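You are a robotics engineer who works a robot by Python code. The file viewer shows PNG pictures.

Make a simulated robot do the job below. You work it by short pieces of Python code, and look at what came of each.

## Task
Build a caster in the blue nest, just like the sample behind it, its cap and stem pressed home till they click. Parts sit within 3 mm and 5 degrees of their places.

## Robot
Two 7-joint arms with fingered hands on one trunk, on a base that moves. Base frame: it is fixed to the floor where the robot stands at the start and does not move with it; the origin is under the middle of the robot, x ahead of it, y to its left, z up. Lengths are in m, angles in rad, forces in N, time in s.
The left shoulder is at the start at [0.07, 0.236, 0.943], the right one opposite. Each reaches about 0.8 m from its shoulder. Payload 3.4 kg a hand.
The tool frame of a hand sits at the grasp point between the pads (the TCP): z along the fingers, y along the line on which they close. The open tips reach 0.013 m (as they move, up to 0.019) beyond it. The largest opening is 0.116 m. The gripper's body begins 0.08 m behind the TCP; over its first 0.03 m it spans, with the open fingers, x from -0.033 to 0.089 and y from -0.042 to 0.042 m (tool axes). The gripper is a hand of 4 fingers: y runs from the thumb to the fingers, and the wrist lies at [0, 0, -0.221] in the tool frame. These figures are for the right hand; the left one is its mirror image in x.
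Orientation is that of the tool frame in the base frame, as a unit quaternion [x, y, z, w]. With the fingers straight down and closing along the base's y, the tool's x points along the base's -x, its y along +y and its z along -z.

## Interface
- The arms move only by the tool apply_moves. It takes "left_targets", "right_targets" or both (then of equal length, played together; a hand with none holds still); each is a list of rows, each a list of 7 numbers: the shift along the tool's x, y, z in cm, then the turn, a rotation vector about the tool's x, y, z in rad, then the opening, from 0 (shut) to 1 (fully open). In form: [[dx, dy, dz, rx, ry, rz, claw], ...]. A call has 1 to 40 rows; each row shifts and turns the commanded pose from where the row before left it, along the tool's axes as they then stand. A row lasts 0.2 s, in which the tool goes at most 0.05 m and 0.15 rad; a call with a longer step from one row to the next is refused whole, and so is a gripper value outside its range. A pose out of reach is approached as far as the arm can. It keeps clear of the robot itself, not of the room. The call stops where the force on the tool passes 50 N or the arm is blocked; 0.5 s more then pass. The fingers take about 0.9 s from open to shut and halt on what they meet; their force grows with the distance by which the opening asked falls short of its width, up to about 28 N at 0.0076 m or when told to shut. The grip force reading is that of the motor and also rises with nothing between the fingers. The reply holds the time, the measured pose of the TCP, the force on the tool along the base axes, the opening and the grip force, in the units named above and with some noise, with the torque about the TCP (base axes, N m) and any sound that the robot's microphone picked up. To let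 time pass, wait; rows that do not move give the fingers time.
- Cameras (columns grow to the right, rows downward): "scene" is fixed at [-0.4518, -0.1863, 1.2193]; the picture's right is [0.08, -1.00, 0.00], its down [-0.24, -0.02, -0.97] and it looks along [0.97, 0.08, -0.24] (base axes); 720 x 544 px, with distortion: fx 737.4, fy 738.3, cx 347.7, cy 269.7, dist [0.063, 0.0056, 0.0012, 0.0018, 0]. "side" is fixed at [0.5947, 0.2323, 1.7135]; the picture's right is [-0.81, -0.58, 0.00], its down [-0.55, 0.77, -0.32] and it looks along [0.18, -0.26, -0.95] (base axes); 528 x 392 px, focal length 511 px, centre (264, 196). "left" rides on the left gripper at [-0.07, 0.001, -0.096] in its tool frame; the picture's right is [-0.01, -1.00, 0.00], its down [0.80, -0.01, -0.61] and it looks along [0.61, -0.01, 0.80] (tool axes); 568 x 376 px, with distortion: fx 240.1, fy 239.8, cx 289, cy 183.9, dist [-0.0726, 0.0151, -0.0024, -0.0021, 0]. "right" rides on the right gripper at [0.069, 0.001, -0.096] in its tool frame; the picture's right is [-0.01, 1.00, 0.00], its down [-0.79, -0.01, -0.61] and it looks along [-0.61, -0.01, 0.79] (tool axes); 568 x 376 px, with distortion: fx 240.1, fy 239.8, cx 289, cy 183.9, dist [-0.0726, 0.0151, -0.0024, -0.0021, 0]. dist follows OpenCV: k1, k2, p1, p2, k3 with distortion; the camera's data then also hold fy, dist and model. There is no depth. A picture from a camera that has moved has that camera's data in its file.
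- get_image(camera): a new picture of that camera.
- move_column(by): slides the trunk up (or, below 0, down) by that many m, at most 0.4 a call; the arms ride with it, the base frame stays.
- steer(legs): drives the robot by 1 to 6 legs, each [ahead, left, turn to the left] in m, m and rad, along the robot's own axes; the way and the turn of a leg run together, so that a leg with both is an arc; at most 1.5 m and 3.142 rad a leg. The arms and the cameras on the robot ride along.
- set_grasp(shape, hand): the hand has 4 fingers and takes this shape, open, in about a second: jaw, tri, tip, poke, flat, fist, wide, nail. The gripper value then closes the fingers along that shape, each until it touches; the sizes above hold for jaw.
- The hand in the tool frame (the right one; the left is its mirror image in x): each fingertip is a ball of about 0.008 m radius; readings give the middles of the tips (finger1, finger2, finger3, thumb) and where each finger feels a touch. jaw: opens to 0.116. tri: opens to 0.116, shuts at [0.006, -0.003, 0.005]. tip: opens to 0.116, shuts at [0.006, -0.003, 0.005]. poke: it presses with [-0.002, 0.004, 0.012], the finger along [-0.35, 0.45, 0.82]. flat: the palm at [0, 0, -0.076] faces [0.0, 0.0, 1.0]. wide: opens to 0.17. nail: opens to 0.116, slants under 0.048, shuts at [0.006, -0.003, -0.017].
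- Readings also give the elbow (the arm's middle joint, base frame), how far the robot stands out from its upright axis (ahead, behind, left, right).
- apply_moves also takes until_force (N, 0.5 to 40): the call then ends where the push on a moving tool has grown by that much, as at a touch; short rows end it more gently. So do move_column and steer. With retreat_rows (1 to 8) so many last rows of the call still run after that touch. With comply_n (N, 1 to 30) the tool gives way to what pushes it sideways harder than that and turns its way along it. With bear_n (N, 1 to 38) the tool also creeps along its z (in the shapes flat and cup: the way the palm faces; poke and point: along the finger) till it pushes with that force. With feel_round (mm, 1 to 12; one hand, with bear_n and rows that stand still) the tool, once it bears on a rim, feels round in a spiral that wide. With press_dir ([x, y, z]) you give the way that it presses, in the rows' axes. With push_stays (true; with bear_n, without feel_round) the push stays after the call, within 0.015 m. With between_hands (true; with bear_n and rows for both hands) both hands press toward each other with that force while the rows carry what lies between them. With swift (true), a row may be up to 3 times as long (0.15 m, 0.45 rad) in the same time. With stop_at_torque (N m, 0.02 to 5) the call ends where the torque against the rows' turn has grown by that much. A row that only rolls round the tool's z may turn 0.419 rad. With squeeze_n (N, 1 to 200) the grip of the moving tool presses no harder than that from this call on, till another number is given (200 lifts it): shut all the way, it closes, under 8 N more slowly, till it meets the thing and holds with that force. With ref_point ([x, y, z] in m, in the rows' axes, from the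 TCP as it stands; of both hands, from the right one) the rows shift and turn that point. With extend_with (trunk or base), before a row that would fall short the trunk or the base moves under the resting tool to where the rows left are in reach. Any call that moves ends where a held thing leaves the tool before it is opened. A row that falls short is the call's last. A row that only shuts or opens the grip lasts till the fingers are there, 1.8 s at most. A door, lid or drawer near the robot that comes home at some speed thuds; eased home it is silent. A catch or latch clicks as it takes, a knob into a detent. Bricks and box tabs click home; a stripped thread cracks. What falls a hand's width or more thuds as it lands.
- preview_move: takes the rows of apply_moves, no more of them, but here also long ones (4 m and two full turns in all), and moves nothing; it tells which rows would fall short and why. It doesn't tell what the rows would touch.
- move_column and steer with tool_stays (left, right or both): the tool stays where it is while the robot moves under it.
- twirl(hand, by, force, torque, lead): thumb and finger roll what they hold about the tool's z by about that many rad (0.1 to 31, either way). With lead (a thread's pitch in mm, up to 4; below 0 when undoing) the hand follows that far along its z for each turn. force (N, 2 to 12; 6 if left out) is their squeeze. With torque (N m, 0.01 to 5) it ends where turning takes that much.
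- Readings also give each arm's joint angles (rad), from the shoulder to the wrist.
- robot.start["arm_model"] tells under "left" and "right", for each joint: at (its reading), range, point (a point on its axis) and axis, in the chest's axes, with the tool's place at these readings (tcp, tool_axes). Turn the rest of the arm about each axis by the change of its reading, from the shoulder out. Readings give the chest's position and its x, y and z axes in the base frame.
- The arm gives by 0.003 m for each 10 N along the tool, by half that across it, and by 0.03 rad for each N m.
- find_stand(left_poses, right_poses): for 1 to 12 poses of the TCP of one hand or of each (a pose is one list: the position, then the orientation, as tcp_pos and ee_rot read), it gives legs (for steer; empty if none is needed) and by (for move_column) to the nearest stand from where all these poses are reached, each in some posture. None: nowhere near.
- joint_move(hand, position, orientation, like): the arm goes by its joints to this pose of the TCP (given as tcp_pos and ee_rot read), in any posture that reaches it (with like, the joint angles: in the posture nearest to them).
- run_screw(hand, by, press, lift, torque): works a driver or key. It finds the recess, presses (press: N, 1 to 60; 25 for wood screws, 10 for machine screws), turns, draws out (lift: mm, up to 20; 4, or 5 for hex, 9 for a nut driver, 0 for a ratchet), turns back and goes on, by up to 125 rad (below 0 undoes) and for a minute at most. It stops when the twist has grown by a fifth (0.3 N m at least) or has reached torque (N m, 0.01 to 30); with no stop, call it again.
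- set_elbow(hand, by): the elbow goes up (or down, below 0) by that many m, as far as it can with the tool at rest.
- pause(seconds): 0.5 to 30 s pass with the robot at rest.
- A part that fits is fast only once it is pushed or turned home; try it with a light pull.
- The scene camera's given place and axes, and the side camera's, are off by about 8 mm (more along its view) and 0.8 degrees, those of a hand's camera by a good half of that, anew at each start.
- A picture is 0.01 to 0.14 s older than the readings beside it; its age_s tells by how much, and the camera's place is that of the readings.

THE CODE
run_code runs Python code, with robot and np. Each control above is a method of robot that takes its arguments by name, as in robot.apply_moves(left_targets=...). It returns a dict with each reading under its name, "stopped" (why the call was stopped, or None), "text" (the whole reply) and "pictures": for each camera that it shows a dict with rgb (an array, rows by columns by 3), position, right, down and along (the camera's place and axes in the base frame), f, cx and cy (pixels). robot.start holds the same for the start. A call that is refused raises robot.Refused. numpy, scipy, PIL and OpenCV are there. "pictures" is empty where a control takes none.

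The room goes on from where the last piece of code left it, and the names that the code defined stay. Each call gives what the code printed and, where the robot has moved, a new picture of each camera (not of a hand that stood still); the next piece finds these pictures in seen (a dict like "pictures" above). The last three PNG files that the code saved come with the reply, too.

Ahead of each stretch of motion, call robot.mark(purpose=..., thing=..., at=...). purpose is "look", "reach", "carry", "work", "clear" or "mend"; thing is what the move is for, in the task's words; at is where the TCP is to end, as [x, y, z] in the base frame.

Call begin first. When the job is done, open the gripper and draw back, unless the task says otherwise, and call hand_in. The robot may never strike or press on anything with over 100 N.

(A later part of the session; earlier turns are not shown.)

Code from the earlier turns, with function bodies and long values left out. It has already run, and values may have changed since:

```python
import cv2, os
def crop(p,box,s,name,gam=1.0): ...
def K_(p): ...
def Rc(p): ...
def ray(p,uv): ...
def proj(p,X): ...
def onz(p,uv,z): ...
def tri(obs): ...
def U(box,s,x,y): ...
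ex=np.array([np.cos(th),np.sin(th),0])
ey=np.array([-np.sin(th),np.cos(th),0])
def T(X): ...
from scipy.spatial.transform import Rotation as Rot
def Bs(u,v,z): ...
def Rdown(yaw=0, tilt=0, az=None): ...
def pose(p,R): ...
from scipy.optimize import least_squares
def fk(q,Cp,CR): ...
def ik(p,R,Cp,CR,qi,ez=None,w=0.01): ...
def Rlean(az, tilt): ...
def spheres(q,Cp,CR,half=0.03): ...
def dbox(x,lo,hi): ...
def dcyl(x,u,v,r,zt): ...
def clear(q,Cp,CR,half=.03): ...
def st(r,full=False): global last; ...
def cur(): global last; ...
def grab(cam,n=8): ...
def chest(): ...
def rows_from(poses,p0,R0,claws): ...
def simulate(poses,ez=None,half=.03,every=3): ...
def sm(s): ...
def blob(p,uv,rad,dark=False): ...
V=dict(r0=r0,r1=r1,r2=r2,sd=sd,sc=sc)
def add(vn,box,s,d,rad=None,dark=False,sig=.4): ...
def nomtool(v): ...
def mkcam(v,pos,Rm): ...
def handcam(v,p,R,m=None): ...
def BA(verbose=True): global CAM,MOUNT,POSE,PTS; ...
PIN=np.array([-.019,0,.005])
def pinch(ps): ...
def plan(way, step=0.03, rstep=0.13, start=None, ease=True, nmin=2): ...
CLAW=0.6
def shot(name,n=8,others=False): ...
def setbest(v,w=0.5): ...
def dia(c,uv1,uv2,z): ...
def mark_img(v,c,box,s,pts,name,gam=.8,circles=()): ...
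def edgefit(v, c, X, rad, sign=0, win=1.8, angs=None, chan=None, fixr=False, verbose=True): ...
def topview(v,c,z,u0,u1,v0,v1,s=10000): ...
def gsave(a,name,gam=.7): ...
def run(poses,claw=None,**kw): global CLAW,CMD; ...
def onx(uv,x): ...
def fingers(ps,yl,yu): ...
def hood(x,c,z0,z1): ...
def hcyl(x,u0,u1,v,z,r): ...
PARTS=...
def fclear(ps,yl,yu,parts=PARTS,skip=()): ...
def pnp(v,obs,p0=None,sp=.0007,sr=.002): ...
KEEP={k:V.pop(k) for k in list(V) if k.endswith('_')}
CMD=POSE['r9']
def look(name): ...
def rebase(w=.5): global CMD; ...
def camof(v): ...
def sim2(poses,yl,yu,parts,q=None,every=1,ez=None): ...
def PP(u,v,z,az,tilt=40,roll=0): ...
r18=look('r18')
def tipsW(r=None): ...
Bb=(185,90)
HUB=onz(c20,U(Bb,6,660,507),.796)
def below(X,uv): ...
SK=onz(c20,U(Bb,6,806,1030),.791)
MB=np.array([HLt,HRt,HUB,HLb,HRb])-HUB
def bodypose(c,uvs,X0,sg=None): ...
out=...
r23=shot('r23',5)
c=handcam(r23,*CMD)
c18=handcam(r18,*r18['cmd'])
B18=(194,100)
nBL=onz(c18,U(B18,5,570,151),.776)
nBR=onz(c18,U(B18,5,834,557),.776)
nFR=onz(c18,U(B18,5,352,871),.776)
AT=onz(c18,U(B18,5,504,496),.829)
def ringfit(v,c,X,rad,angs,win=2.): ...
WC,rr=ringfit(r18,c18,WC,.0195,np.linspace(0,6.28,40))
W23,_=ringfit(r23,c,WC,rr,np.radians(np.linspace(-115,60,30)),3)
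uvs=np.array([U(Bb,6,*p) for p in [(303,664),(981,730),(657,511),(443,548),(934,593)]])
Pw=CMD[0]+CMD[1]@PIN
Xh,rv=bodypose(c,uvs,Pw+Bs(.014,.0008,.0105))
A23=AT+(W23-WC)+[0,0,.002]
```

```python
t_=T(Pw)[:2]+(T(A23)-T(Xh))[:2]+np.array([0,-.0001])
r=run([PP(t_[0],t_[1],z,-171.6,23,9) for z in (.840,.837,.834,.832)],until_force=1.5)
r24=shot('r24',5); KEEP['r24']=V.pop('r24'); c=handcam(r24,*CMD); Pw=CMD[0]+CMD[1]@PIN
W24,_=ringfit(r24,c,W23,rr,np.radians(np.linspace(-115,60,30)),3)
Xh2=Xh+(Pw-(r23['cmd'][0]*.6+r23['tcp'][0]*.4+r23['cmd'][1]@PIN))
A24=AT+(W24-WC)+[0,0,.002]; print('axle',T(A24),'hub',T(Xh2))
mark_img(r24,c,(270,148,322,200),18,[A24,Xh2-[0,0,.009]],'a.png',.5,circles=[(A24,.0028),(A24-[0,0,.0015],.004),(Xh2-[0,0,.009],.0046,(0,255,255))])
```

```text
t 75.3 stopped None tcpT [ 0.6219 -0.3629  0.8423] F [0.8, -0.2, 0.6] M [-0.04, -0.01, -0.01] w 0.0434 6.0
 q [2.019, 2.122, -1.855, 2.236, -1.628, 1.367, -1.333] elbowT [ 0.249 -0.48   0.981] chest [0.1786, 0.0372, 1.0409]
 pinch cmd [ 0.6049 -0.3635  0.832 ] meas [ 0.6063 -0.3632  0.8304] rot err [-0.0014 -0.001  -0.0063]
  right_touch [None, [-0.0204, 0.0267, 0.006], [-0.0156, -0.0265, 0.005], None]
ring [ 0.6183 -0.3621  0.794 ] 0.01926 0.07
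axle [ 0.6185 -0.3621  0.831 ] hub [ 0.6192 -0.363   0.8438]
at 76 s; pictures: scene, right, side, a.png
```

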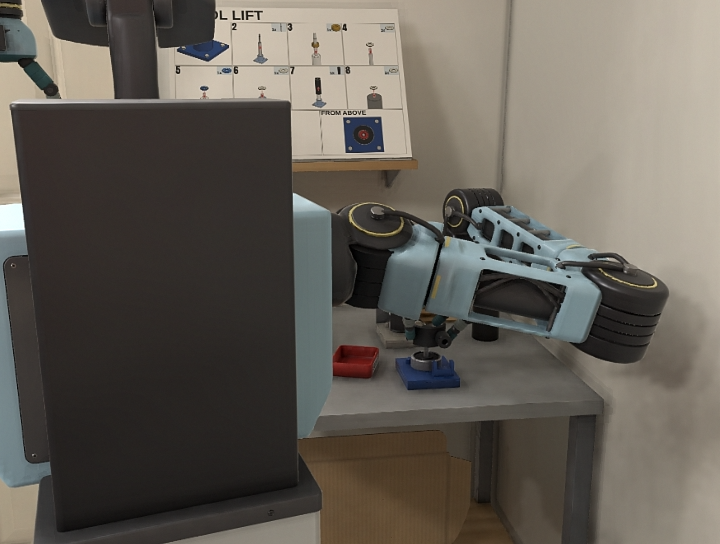

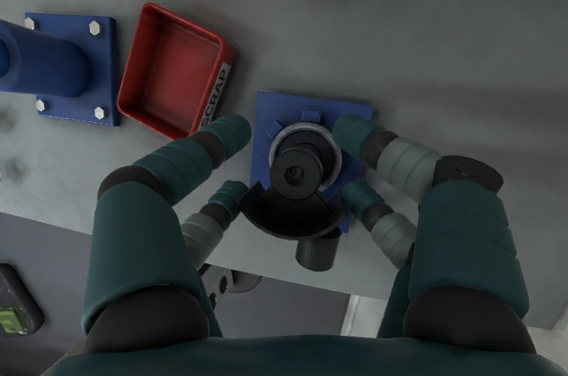

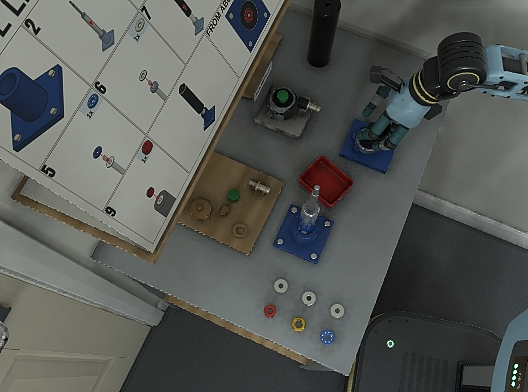

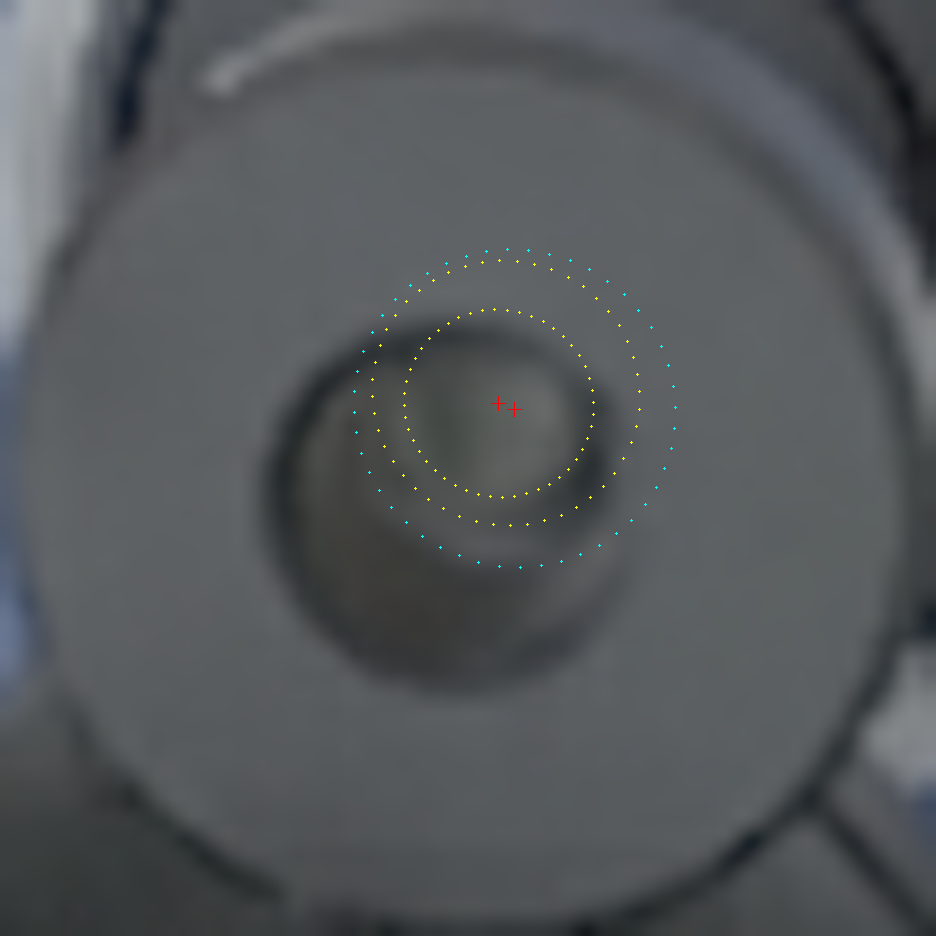

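```python
crop(r24,(225,130,365,280),8,'b.png',.5)
a=cv2.cvtColor(r23['f32'],cv2.COLOR_RGB2GRAY); b=cv2.cvtColor(r24['f32'],cv2.COLOR_RGB2GRAY)
M=np.dstack([a,b,b])[130:280,225:365]; gsave(cv2.resize(M,None,fx=7,fy=7,interpolation=cv2.INTER_CUBIC)*2,'a.png',.7)
```

```text
at 76 s; pictures: b.png, a.png
```

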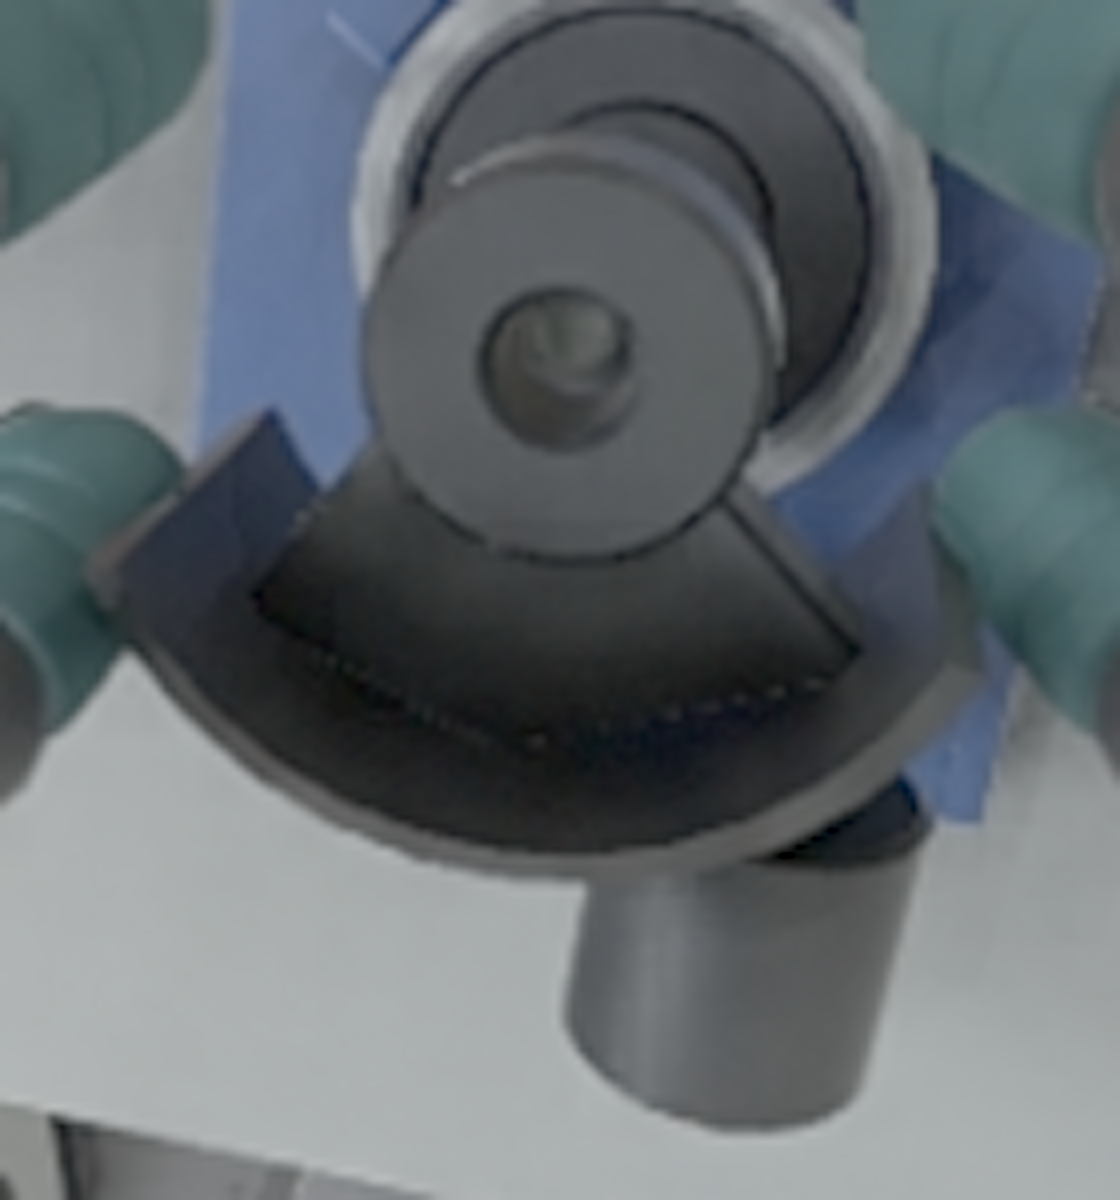

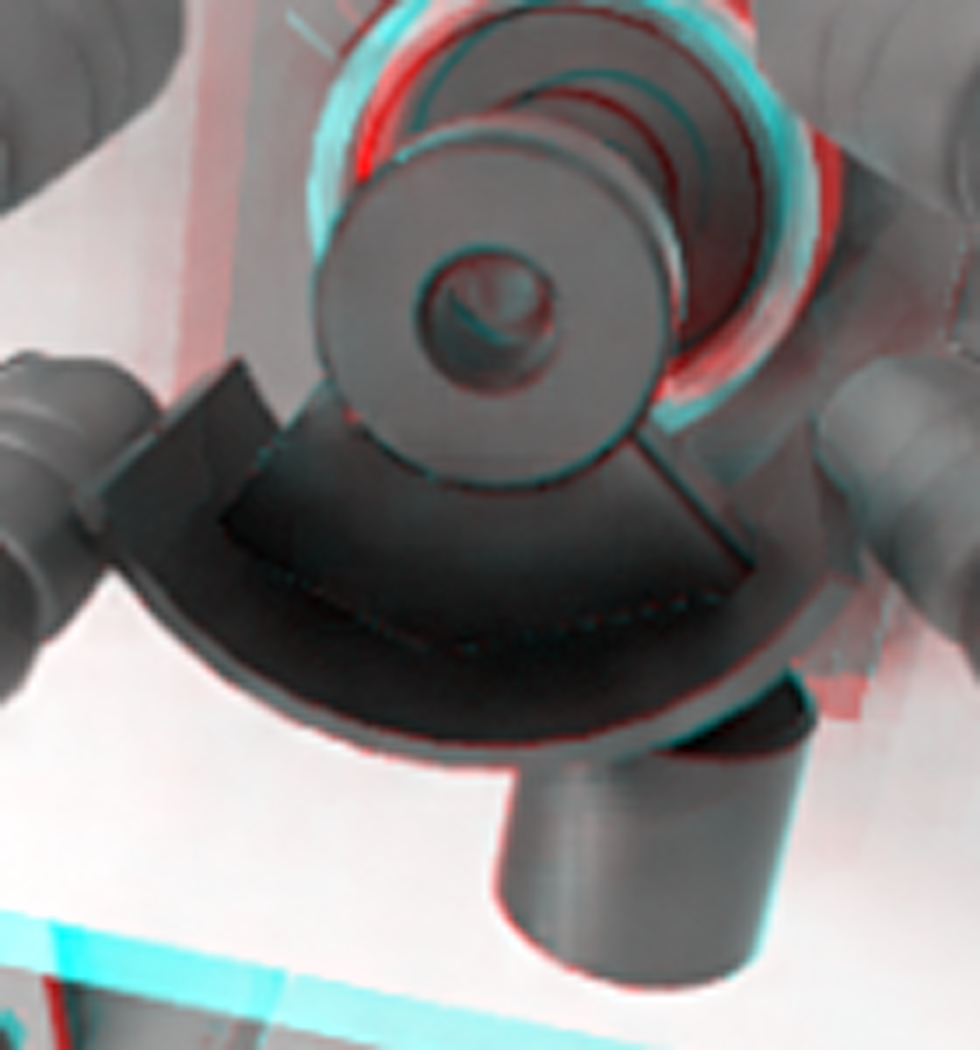

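```python
t_=t_+np.array([-.0003,.0009])
r=run([PP(t_[0],t_[1],z,-171.2,23,9) for z in (.832,.830,.827,.824,.821)],until_force=1.5)
r25=shot('r25',5); KEEP['r25']=V.pop('r25'); c=handcam(r25,*CMD); Pw=CMD[0]+CMD[1]@PIN
crop(r25,(225,130,365,280),8,'b.png',.5)
```

```text
t 79.1 stopped None tcpT [ 0.6201 -0.3624  0.8327] F [-0.7, -0.7, 0.2] M [0.01, -0.03, 0.02] w 0.0434 6.3
 q [2.002, 2.128, -1.881, 2.232, -1.641, 1.33, -1.349] elbowT [ 0.247 -0.478  0.981] chest [0.1786, 0.0372, 1.0409]
 pinch cmd [ 0.6046 -0.3626  0.821 ] meas [ 0.6044 -0.3628  0.8209] rot err [ 0.0007  0.0028 -0.0063]
  right_touch [None, [-0.0203, 0.0271, 0.0043], [-0.0157, -0.0272, 0.0053], None]
at 79 s; pictures: scene, right, side, b.png
```

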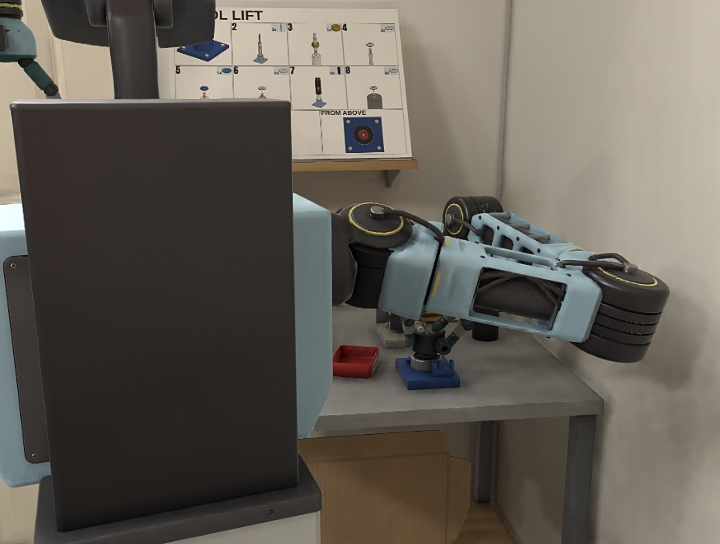

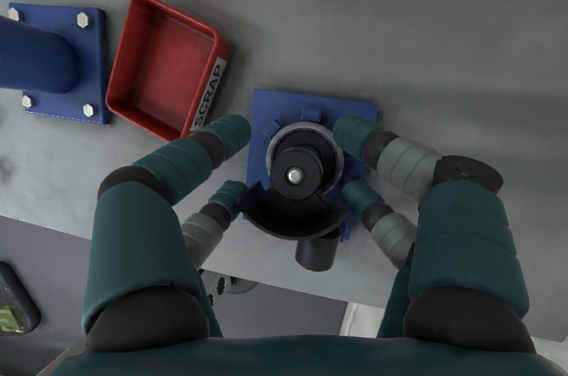

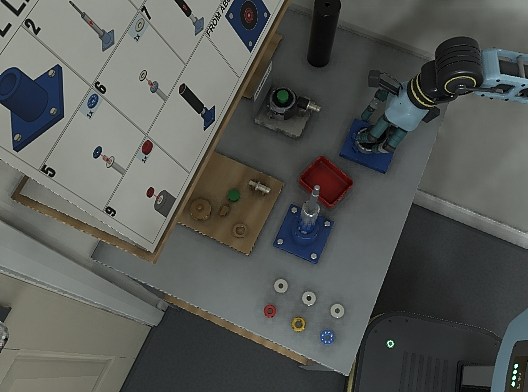

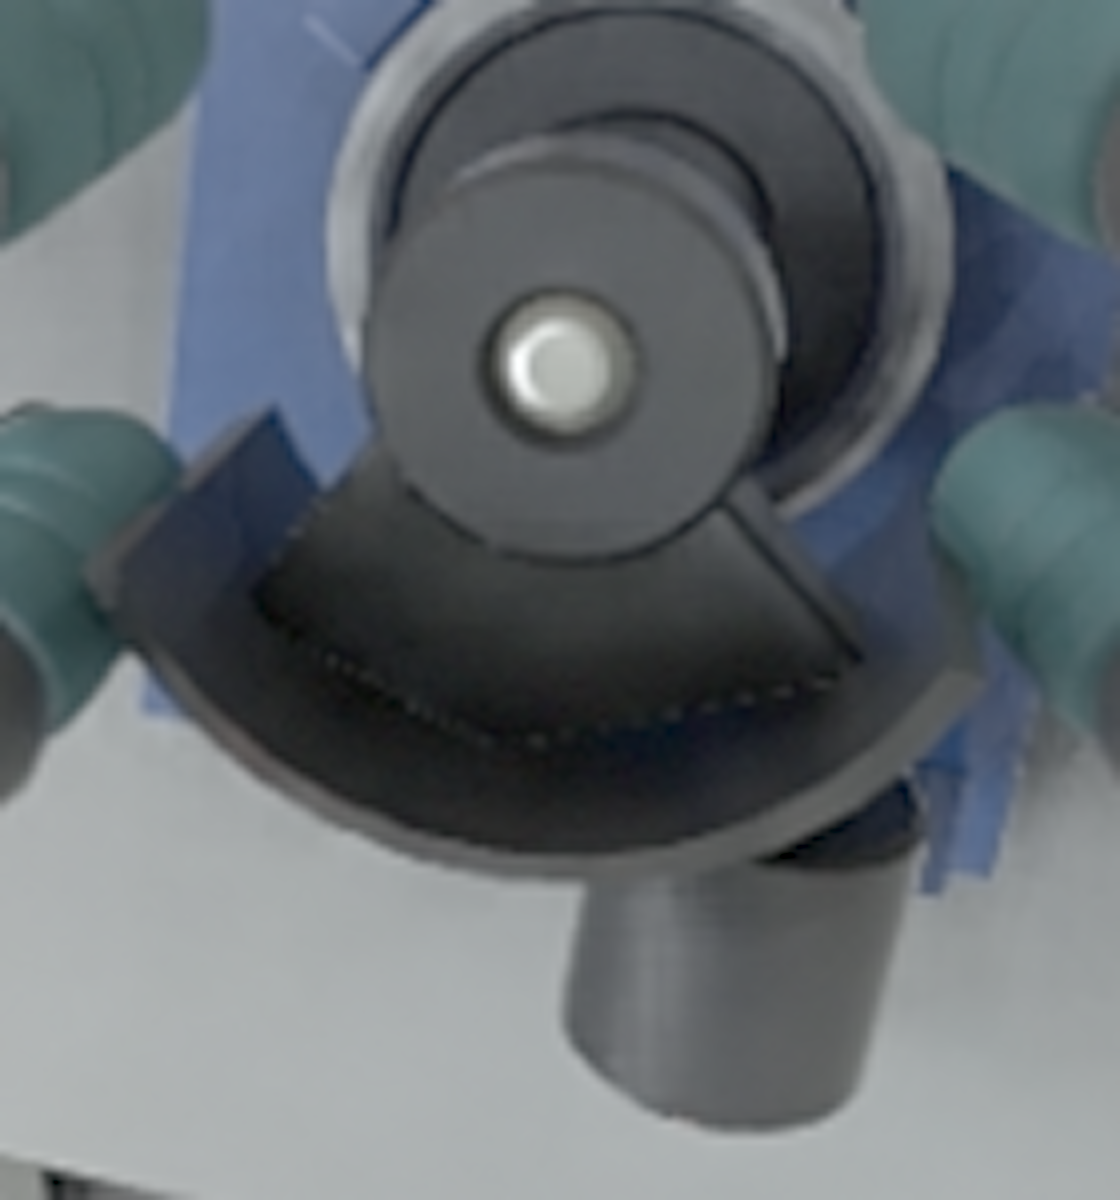

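```python
B8=(225,130); zs_=Pw[2]+.005
SKa=T(onz(c,U(B8,8,565,1010),zs_)); SKb=T(onz(c,U(B8,8,866,1060),zs_)); SKc=T(onz(c,U(B8,8,588,885),zs_)); SKd=T(onz(c,U(B8,8,916,850),zs_))
Ax=T(onz(c,U(B8,8,555,372),.831))
cL=T(onz(c18,U(B18,5,288,668),.801)); cR=T(onz(c18,U(B18,5,378,807),.801))
print(SKa,SKb,SKc,SKd,'axle',Ax,'socket off',(SKa[1]+SKb[1])/2-Ax[1],'cradle',cL,cR,(cL[1]+cR[1])/2-T(AT)[1])
```

```text
[ 0.5711 -0.3683  0.826 ] [ 0.5722 -0.3892  0.826 ] [ 0.581  -0.3683  0.826 ] [ 0.5885 -0.3892  0.826 ] axle [ 0.6173 -0.3611  0.831 ] socket off -0.017620534911794328 cradle [ 0.5777 -0.3669  0.801 ] [ 0.578  -0.3915  0.801 ] -0.017489414829103156
at 79 s; pictures: none, as the robot has not moved
```

```python
t_=t_+np.array([.0003,-.0002])
r=run([PP(t_[0],t_[1],z,-171.2,23,9) for z in (.817,.813,.809,.805,.802,.799,.797,.795,.793,.791)],until_force=2.0)
r26=shot('r26',5); KEEP['r26']=V.pop('r26'); c=handcam(r26,*CMD); Pw=CMD[0]+CMD[1]@PIN
crop(r26,(205,100,405,290),6,'b.png',.5)
s_=grab('scene',4); crop(s_,(385,310,475,400),10,'a.png',.6)
```

```text
t 83.1 stopped stopped in row 6 (right hand): the force on the tool changed by as much as was asked; the commanded pose now lies on the row's line, as far along as the tool got tcpT [ 0.6208 -0.3623  0.8174] F [-0.7, -0.2, 2.8] M [-0.06, 0.02, -0.02] w 0.0339 5.2
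 q [1.984, 2.131, -1.922, 2.231, -1.67, 1.283, -1.356] elbowT [ 0.244 -0.481  0.984] chest [0.1781, 0.0366, 1.0425]
 pinch cmd [ 0.6049 -0.3628  0.8049] meas [ 0.6052 -0.3627  0.8056] rot err [-0.0016  0.0023 -0.0048]
  right_touch [None, [-0.0209, 0.026, 0.0066], [-0.0166, -0.0209, 0.0038], None]
at 84 s; pictures: scene, right, side, b.png, a.png
```

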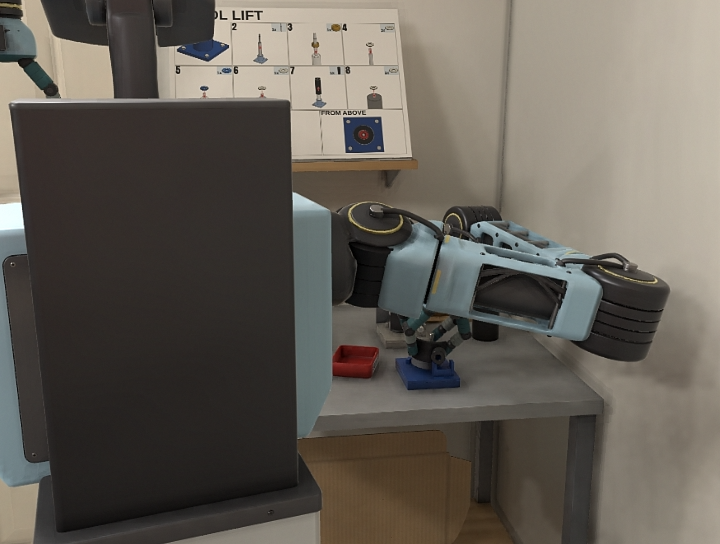

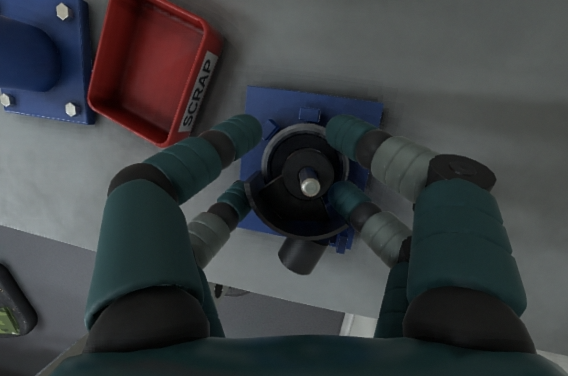

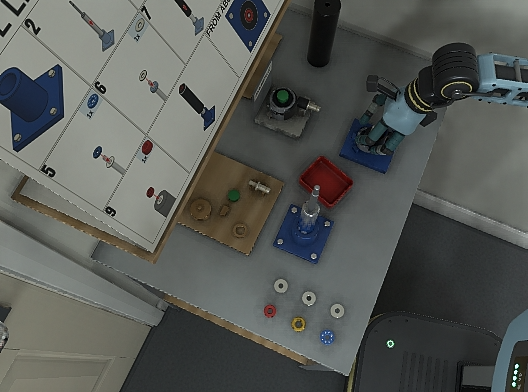

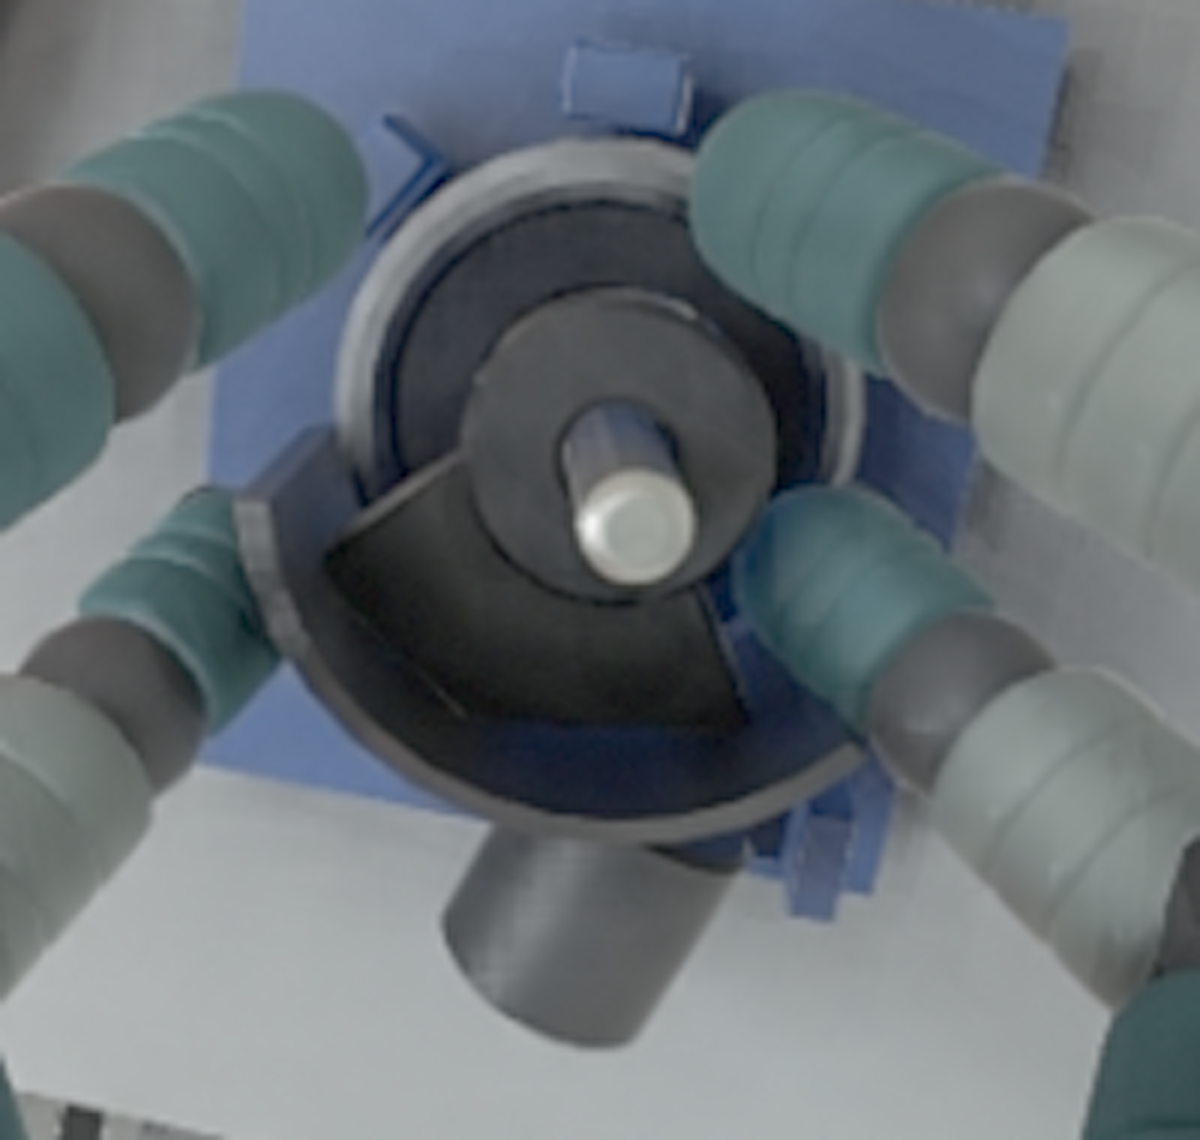

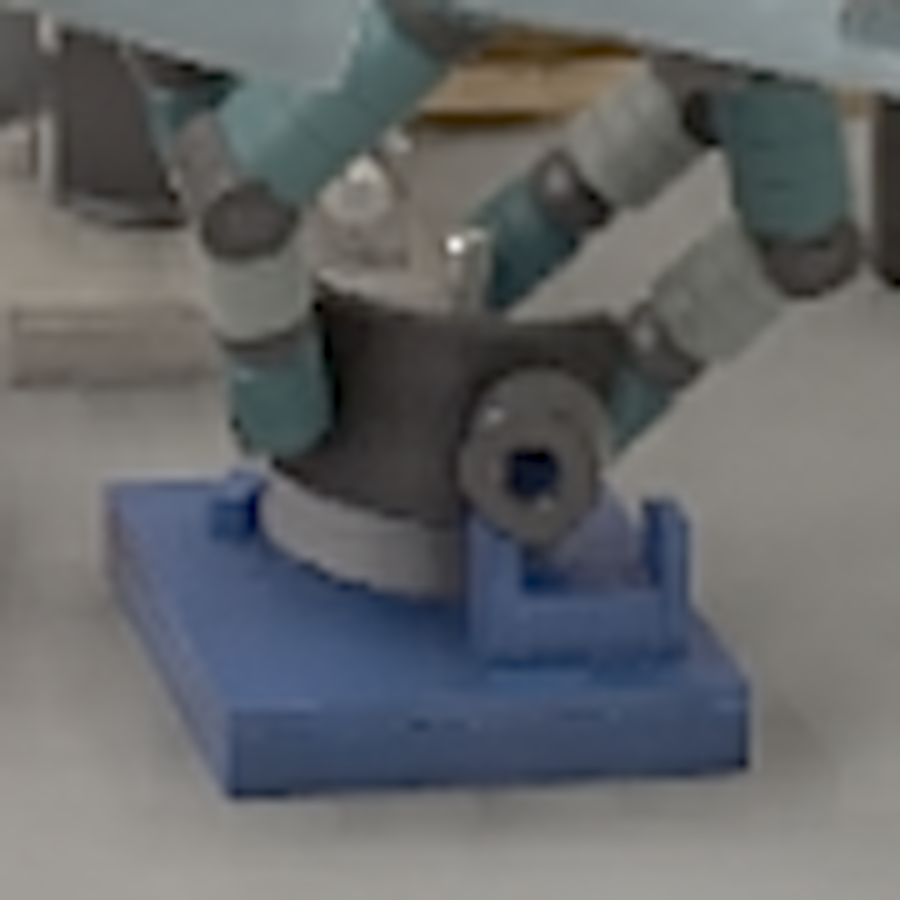

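```python
print(last['right_fingertips'],last['right_touch'])
print('tips',[np.round(T(t),4) for t in tipsW()])
print('touch',[None if t is None else np.round(T(CMD[0]+CMD[1]@np.array(t)),4) for t in last['right_touch']])
gsave(np.hstack([topview(r26,c,.823,.56,.665,-.41,-.32,6500),topview(r26,c,.794,.56,.665,-.41,-.32,6500)]),'a.png',.5)
s2=grab('side',6); crop(s2,(335,100,410,180),12,'b.png',.6)
```

```text
[[0.0192, 0.0176, 0.0032], [-0.0187, 0.0247, 0.0037], [-0.0189, -0.0274, 0.0042], [0.0191, -0.0212, 0.0031]] [None, [-0.0209, 0.026, 0.0066], [-0.0166, -0.0209, 0.0038], None]
tips [array([ 0.642 , -0.3773,  0.8185]), array([ 0.6084, -0.3872,  0.8024]), array([ 0.6006, -0.3363,  0.81  ]), array([ 0.636 , -0.3395,  0.8247])]
touch [None, array([ 0.6077, -0.388 ,  0.7987]), array([ 0.6035, -0.3425,  0.8102]), None]
at 84 s; pictures: a.png, b.png
```

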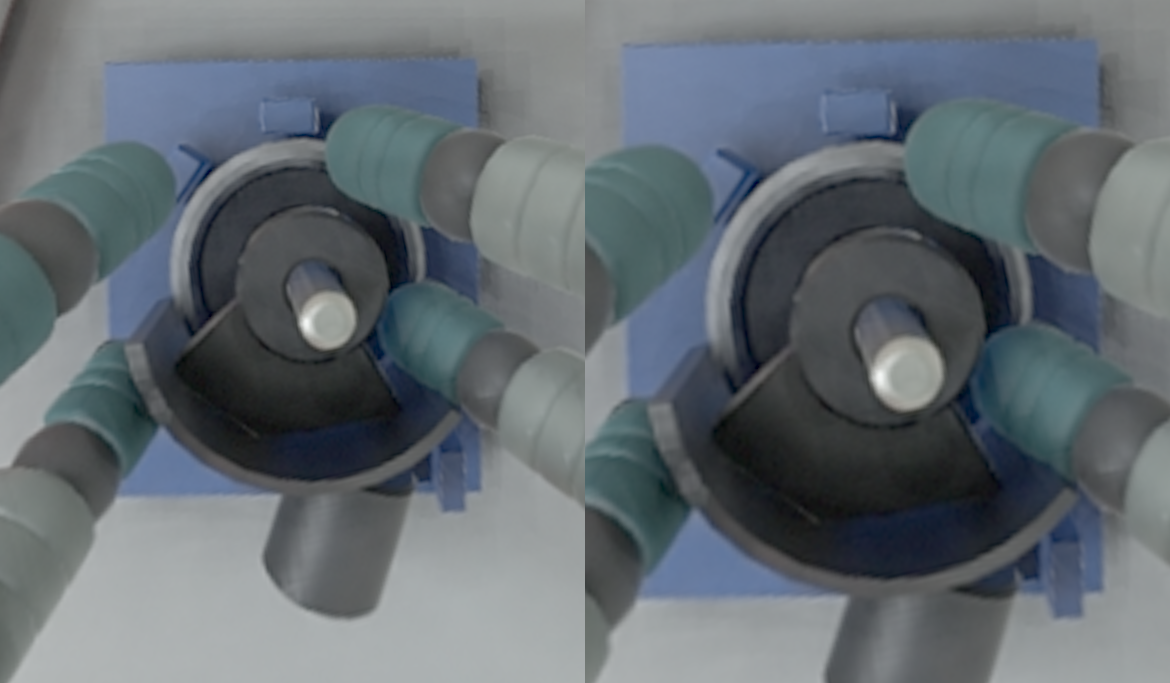

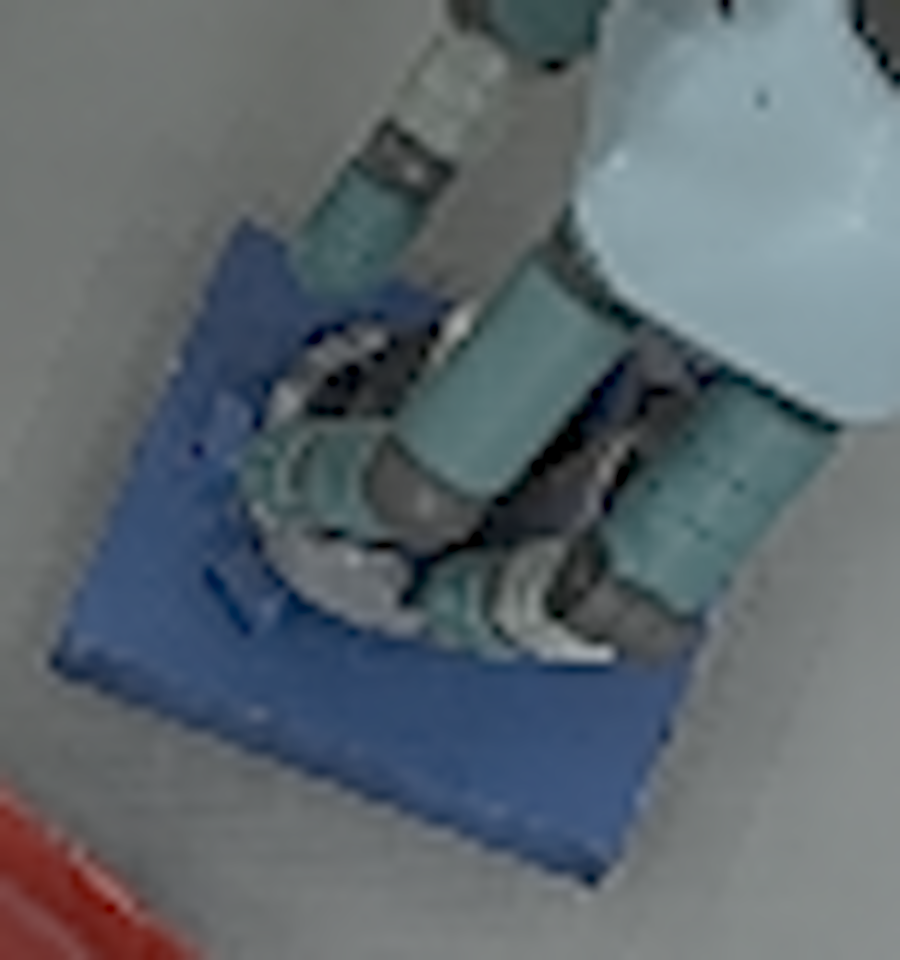

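```python
robot.mark(purpose='mend',thing='body',at=[float(x) for x in CMD[0]])
r=run([CMD]*6,[.35,.39,.43,.47,.52,.57])
r27=shot('r27',5); KEEP['r27']=V.pop('r27'); c=handcam(r27,*CMD); Pw=CMD[0]+CMD[1]@PIN
crop(r27,(205,100,405,290),6,'b.png',.5)
s_=grab('scene',4); crop(s_,(385,310,475,400),10,'a.png',.6)
print(r['right_fingertips'])
```

```text
t 86.1 stopped None tcpT [ 0.6203 -0.3622  0.8172] F [0.3, 0.5, 0.4] M [0.01, 0.03, 0.03] w 0.0649 0.0
 q [1.984, 2.135, -1.923, 2.229, -1.669, 1.279, -1.36] elbowT [ 0.243 -0.478  0.983] chest [0.1785, 0.0365, 1.0426]
 pinch cmd [ 0.6049 -0.3628  0.8049] meas [ 0.6047 -0.3625  0.8053] rot err [ 0.0035 -0.0011 -0.0061]
  right_mean force [-0.12, 0.15, 0.35]
[[0.0192, 0.0397, 0.0048], [-0.0189, 0.0412, 0.0053], [-0.0189, -0.0409, 0.0035], [0.0194, -0.0408, 0.0052]]
at 86 s; pictures: scene, right, side, b.png, a.png
```

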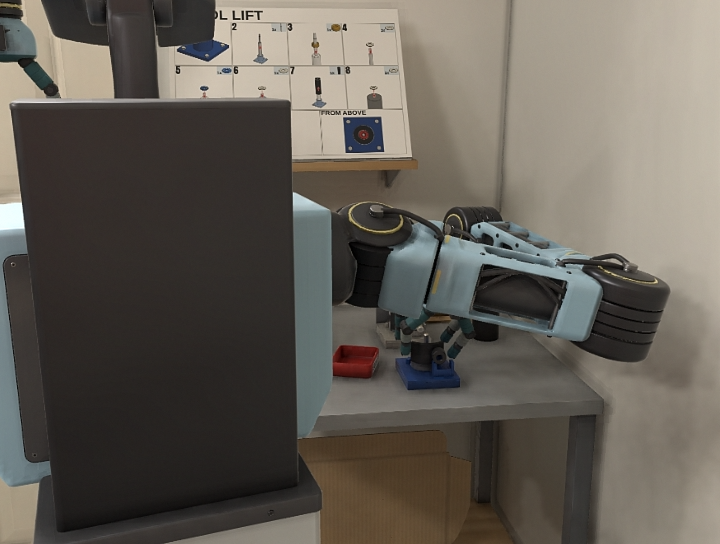

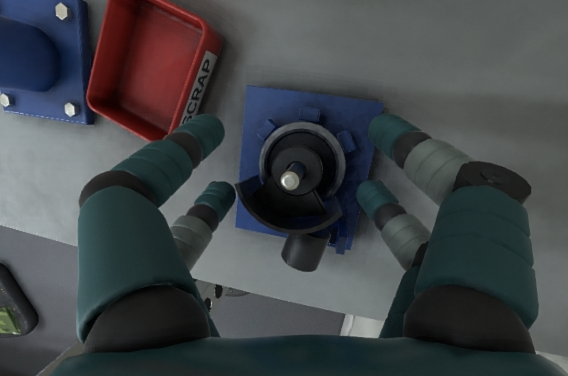

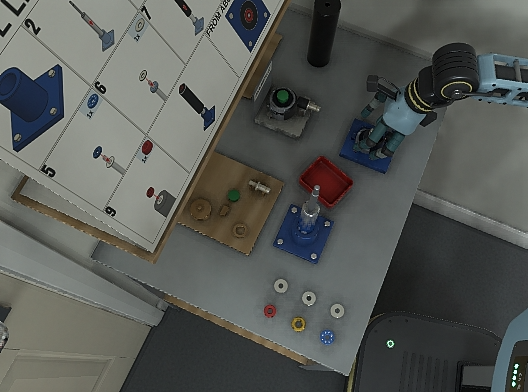

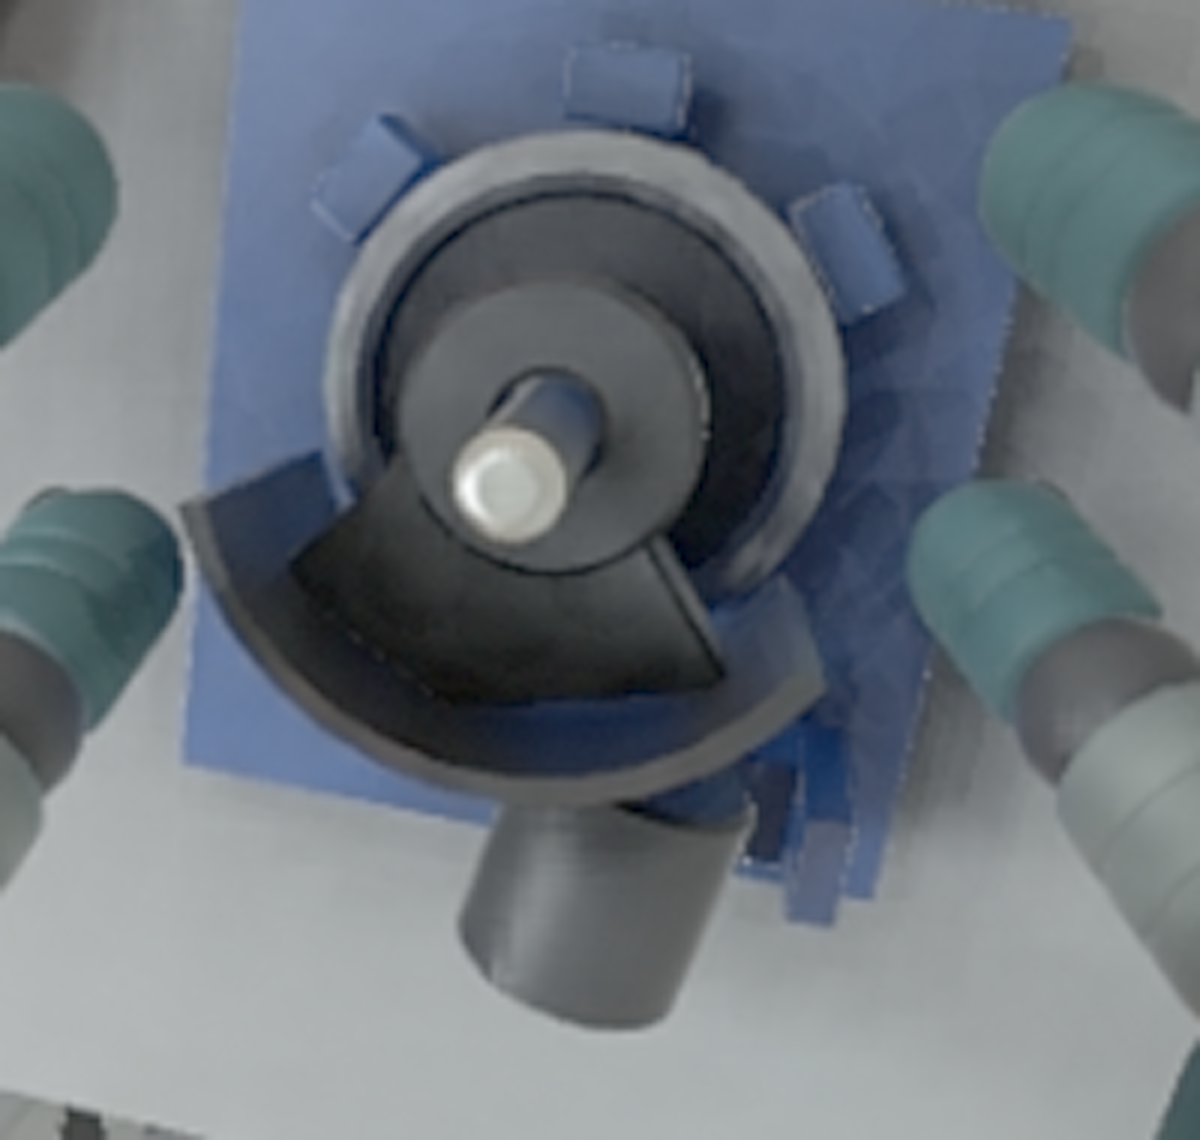

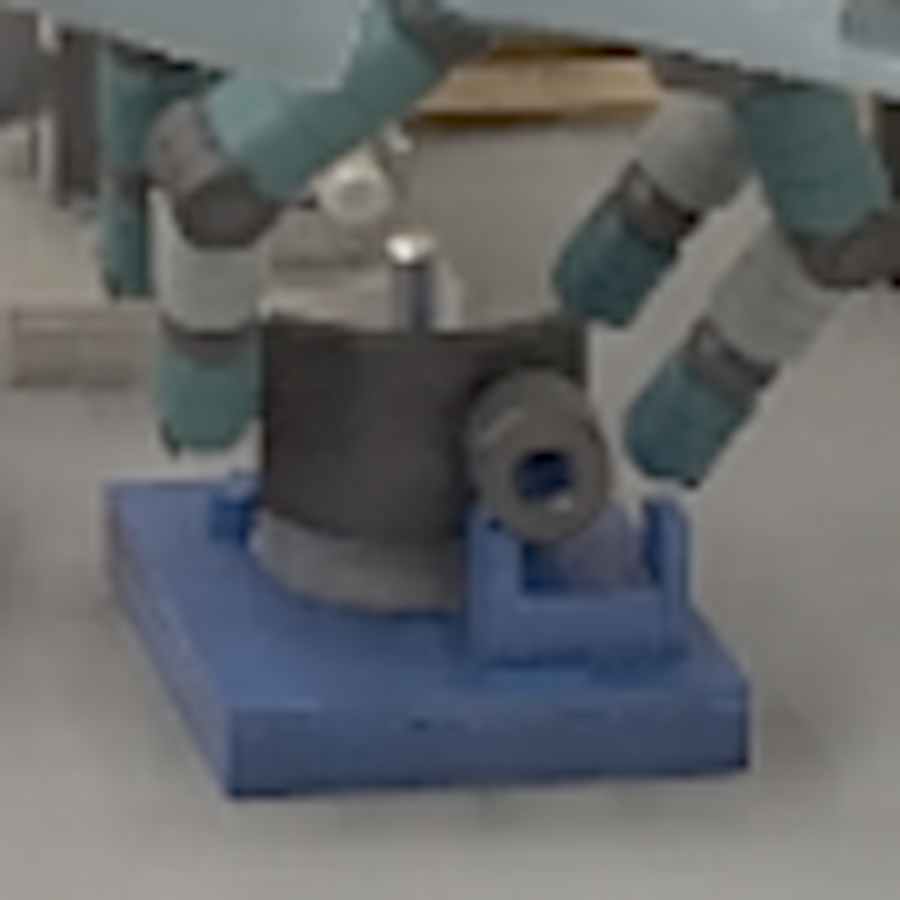

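```python
B6=(205,100)
uvs=np.array([U(B6,6,*p) for p in [(180,505),(826,692),(548,422),(318,450),(793,577)]])
def bodypose(c,uvs,X0,sz=.01,sr=.1):
    def f(x): return np.r_[(proj(c,X0+x[:3]+MB@Rot.from_rotvec(x[3:]).as_matrix().T)-uvs).ravel()/.4,x[2]/sz,x[3:5]/sr]
    s=least_squares(f,np.zeros(6),x_scale=.001); print('res',np.round(s.fun[:10]*.4,1)); return X0+s.x[:3],s.x[3:]
Xh,rv=bodypose(c,uvs,Bs(.618,-.362,.812)); print(T(Xh),np.degrees(T(rv)))
Rb=Rot.from_rotvec(rv).as_matrix()
print([np.round(T(Xh+Rb@m),4) for m in MB],'socket front',T(Xh+Rb@(SK-HUB)))
print('axle top',T(onz(c,U(B6,6,505,490),.831)))
W27,_=ringfit(r27,c,W24,rr,np.radians(np.linspace(-115,70,30)),3)
print('tips',[np.round(T(t),4) for t in tipsW()])
```

```text
res [-0.5 -0.1 -0.1 -0.2  0.6  0.4  0.3  0.1 -0.3 -0.2]
[ 0.6205 -0.362   0.8141] [-1.3468  4.5801 -8.2175]
[array([ 0.6112, -0.335 ,  0.8244]), array([ 0.6068, -0.3865,  0.8257]), array([ 0.6205, -0.362 ,  0.8141]), array([ 0.6072, -0.3358,  0.7861]), array([ 0.6037, -0.3856,  0.7873])] socket front [ 0.5695 -0.3717  0.8134]
axle top [ 0.619  -0.3612  0.831 ]
ring [ 0.619  -0.3618  0.794 ] 0.01902 0.48
tips [array([ 0.6459, -0.3986,  0.8136]), array([ 0.6113, -0.403 ,  0.7982]), array([ 0.5983, -0.3232,  0.8127]), array([ 0.6341, -0.3199,  0.8259])]
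at 86 s; pictures: none, as the robot has not moved
```

```python
tipL=CMD[1]@np.array([-.0189,-.041,.0045]); Rk=CMD[1]
def TL(u,v,z): return (Bs(u,v,z)-tipL,Rk)
way=[TL(.607,-.3222,.8155),TL(.618,-.3225,.819),TL(.624,-.327,.821),TL(.6235,-.3325,.821),TL(.620,-.3342,.821),TL(.617,-.335,.821),TL(.6145,-.3355,.821),TL(.6125,-.336,.821)]
robot.mark(purpose='mend',thing='body',at=[float(x) for x in way[-1][0]])
r=run(way,until_force=2.0)
r28=shot('r28',5); KEEP['r28']=V.pop('r28'); c=handcam(r28,*CMD)
crop(r28,(215,110,415,300),6,'b.png',.5)
s_=grab('scene',4); crop(s_,(385,310,475,400),10,'a.png',.6)
```

```text
t 88.9 stopped None tcpT [ 0.6335 -0.3754  0.825 ] F [-0.5, 0.1, 0.4] M [0.03, -0.01, -0.01] w 0.0652 0.1
 q [1.977, 2.086, -1.89, 2.154, -1.628, 1.288, -1.391] elbowT [ 0.255 -0.484  0.989] chest [0.1786, 0.0365, 1.0426]
 pinch cmd [ 0.6188 -0.3759  0.8141] meas [ 0.6179 -0.3758  0.8131] rot err [ 0.003   0.0012 -0.0062]
at 89 s; pictures: scene, right, side, b.png, a.png
```

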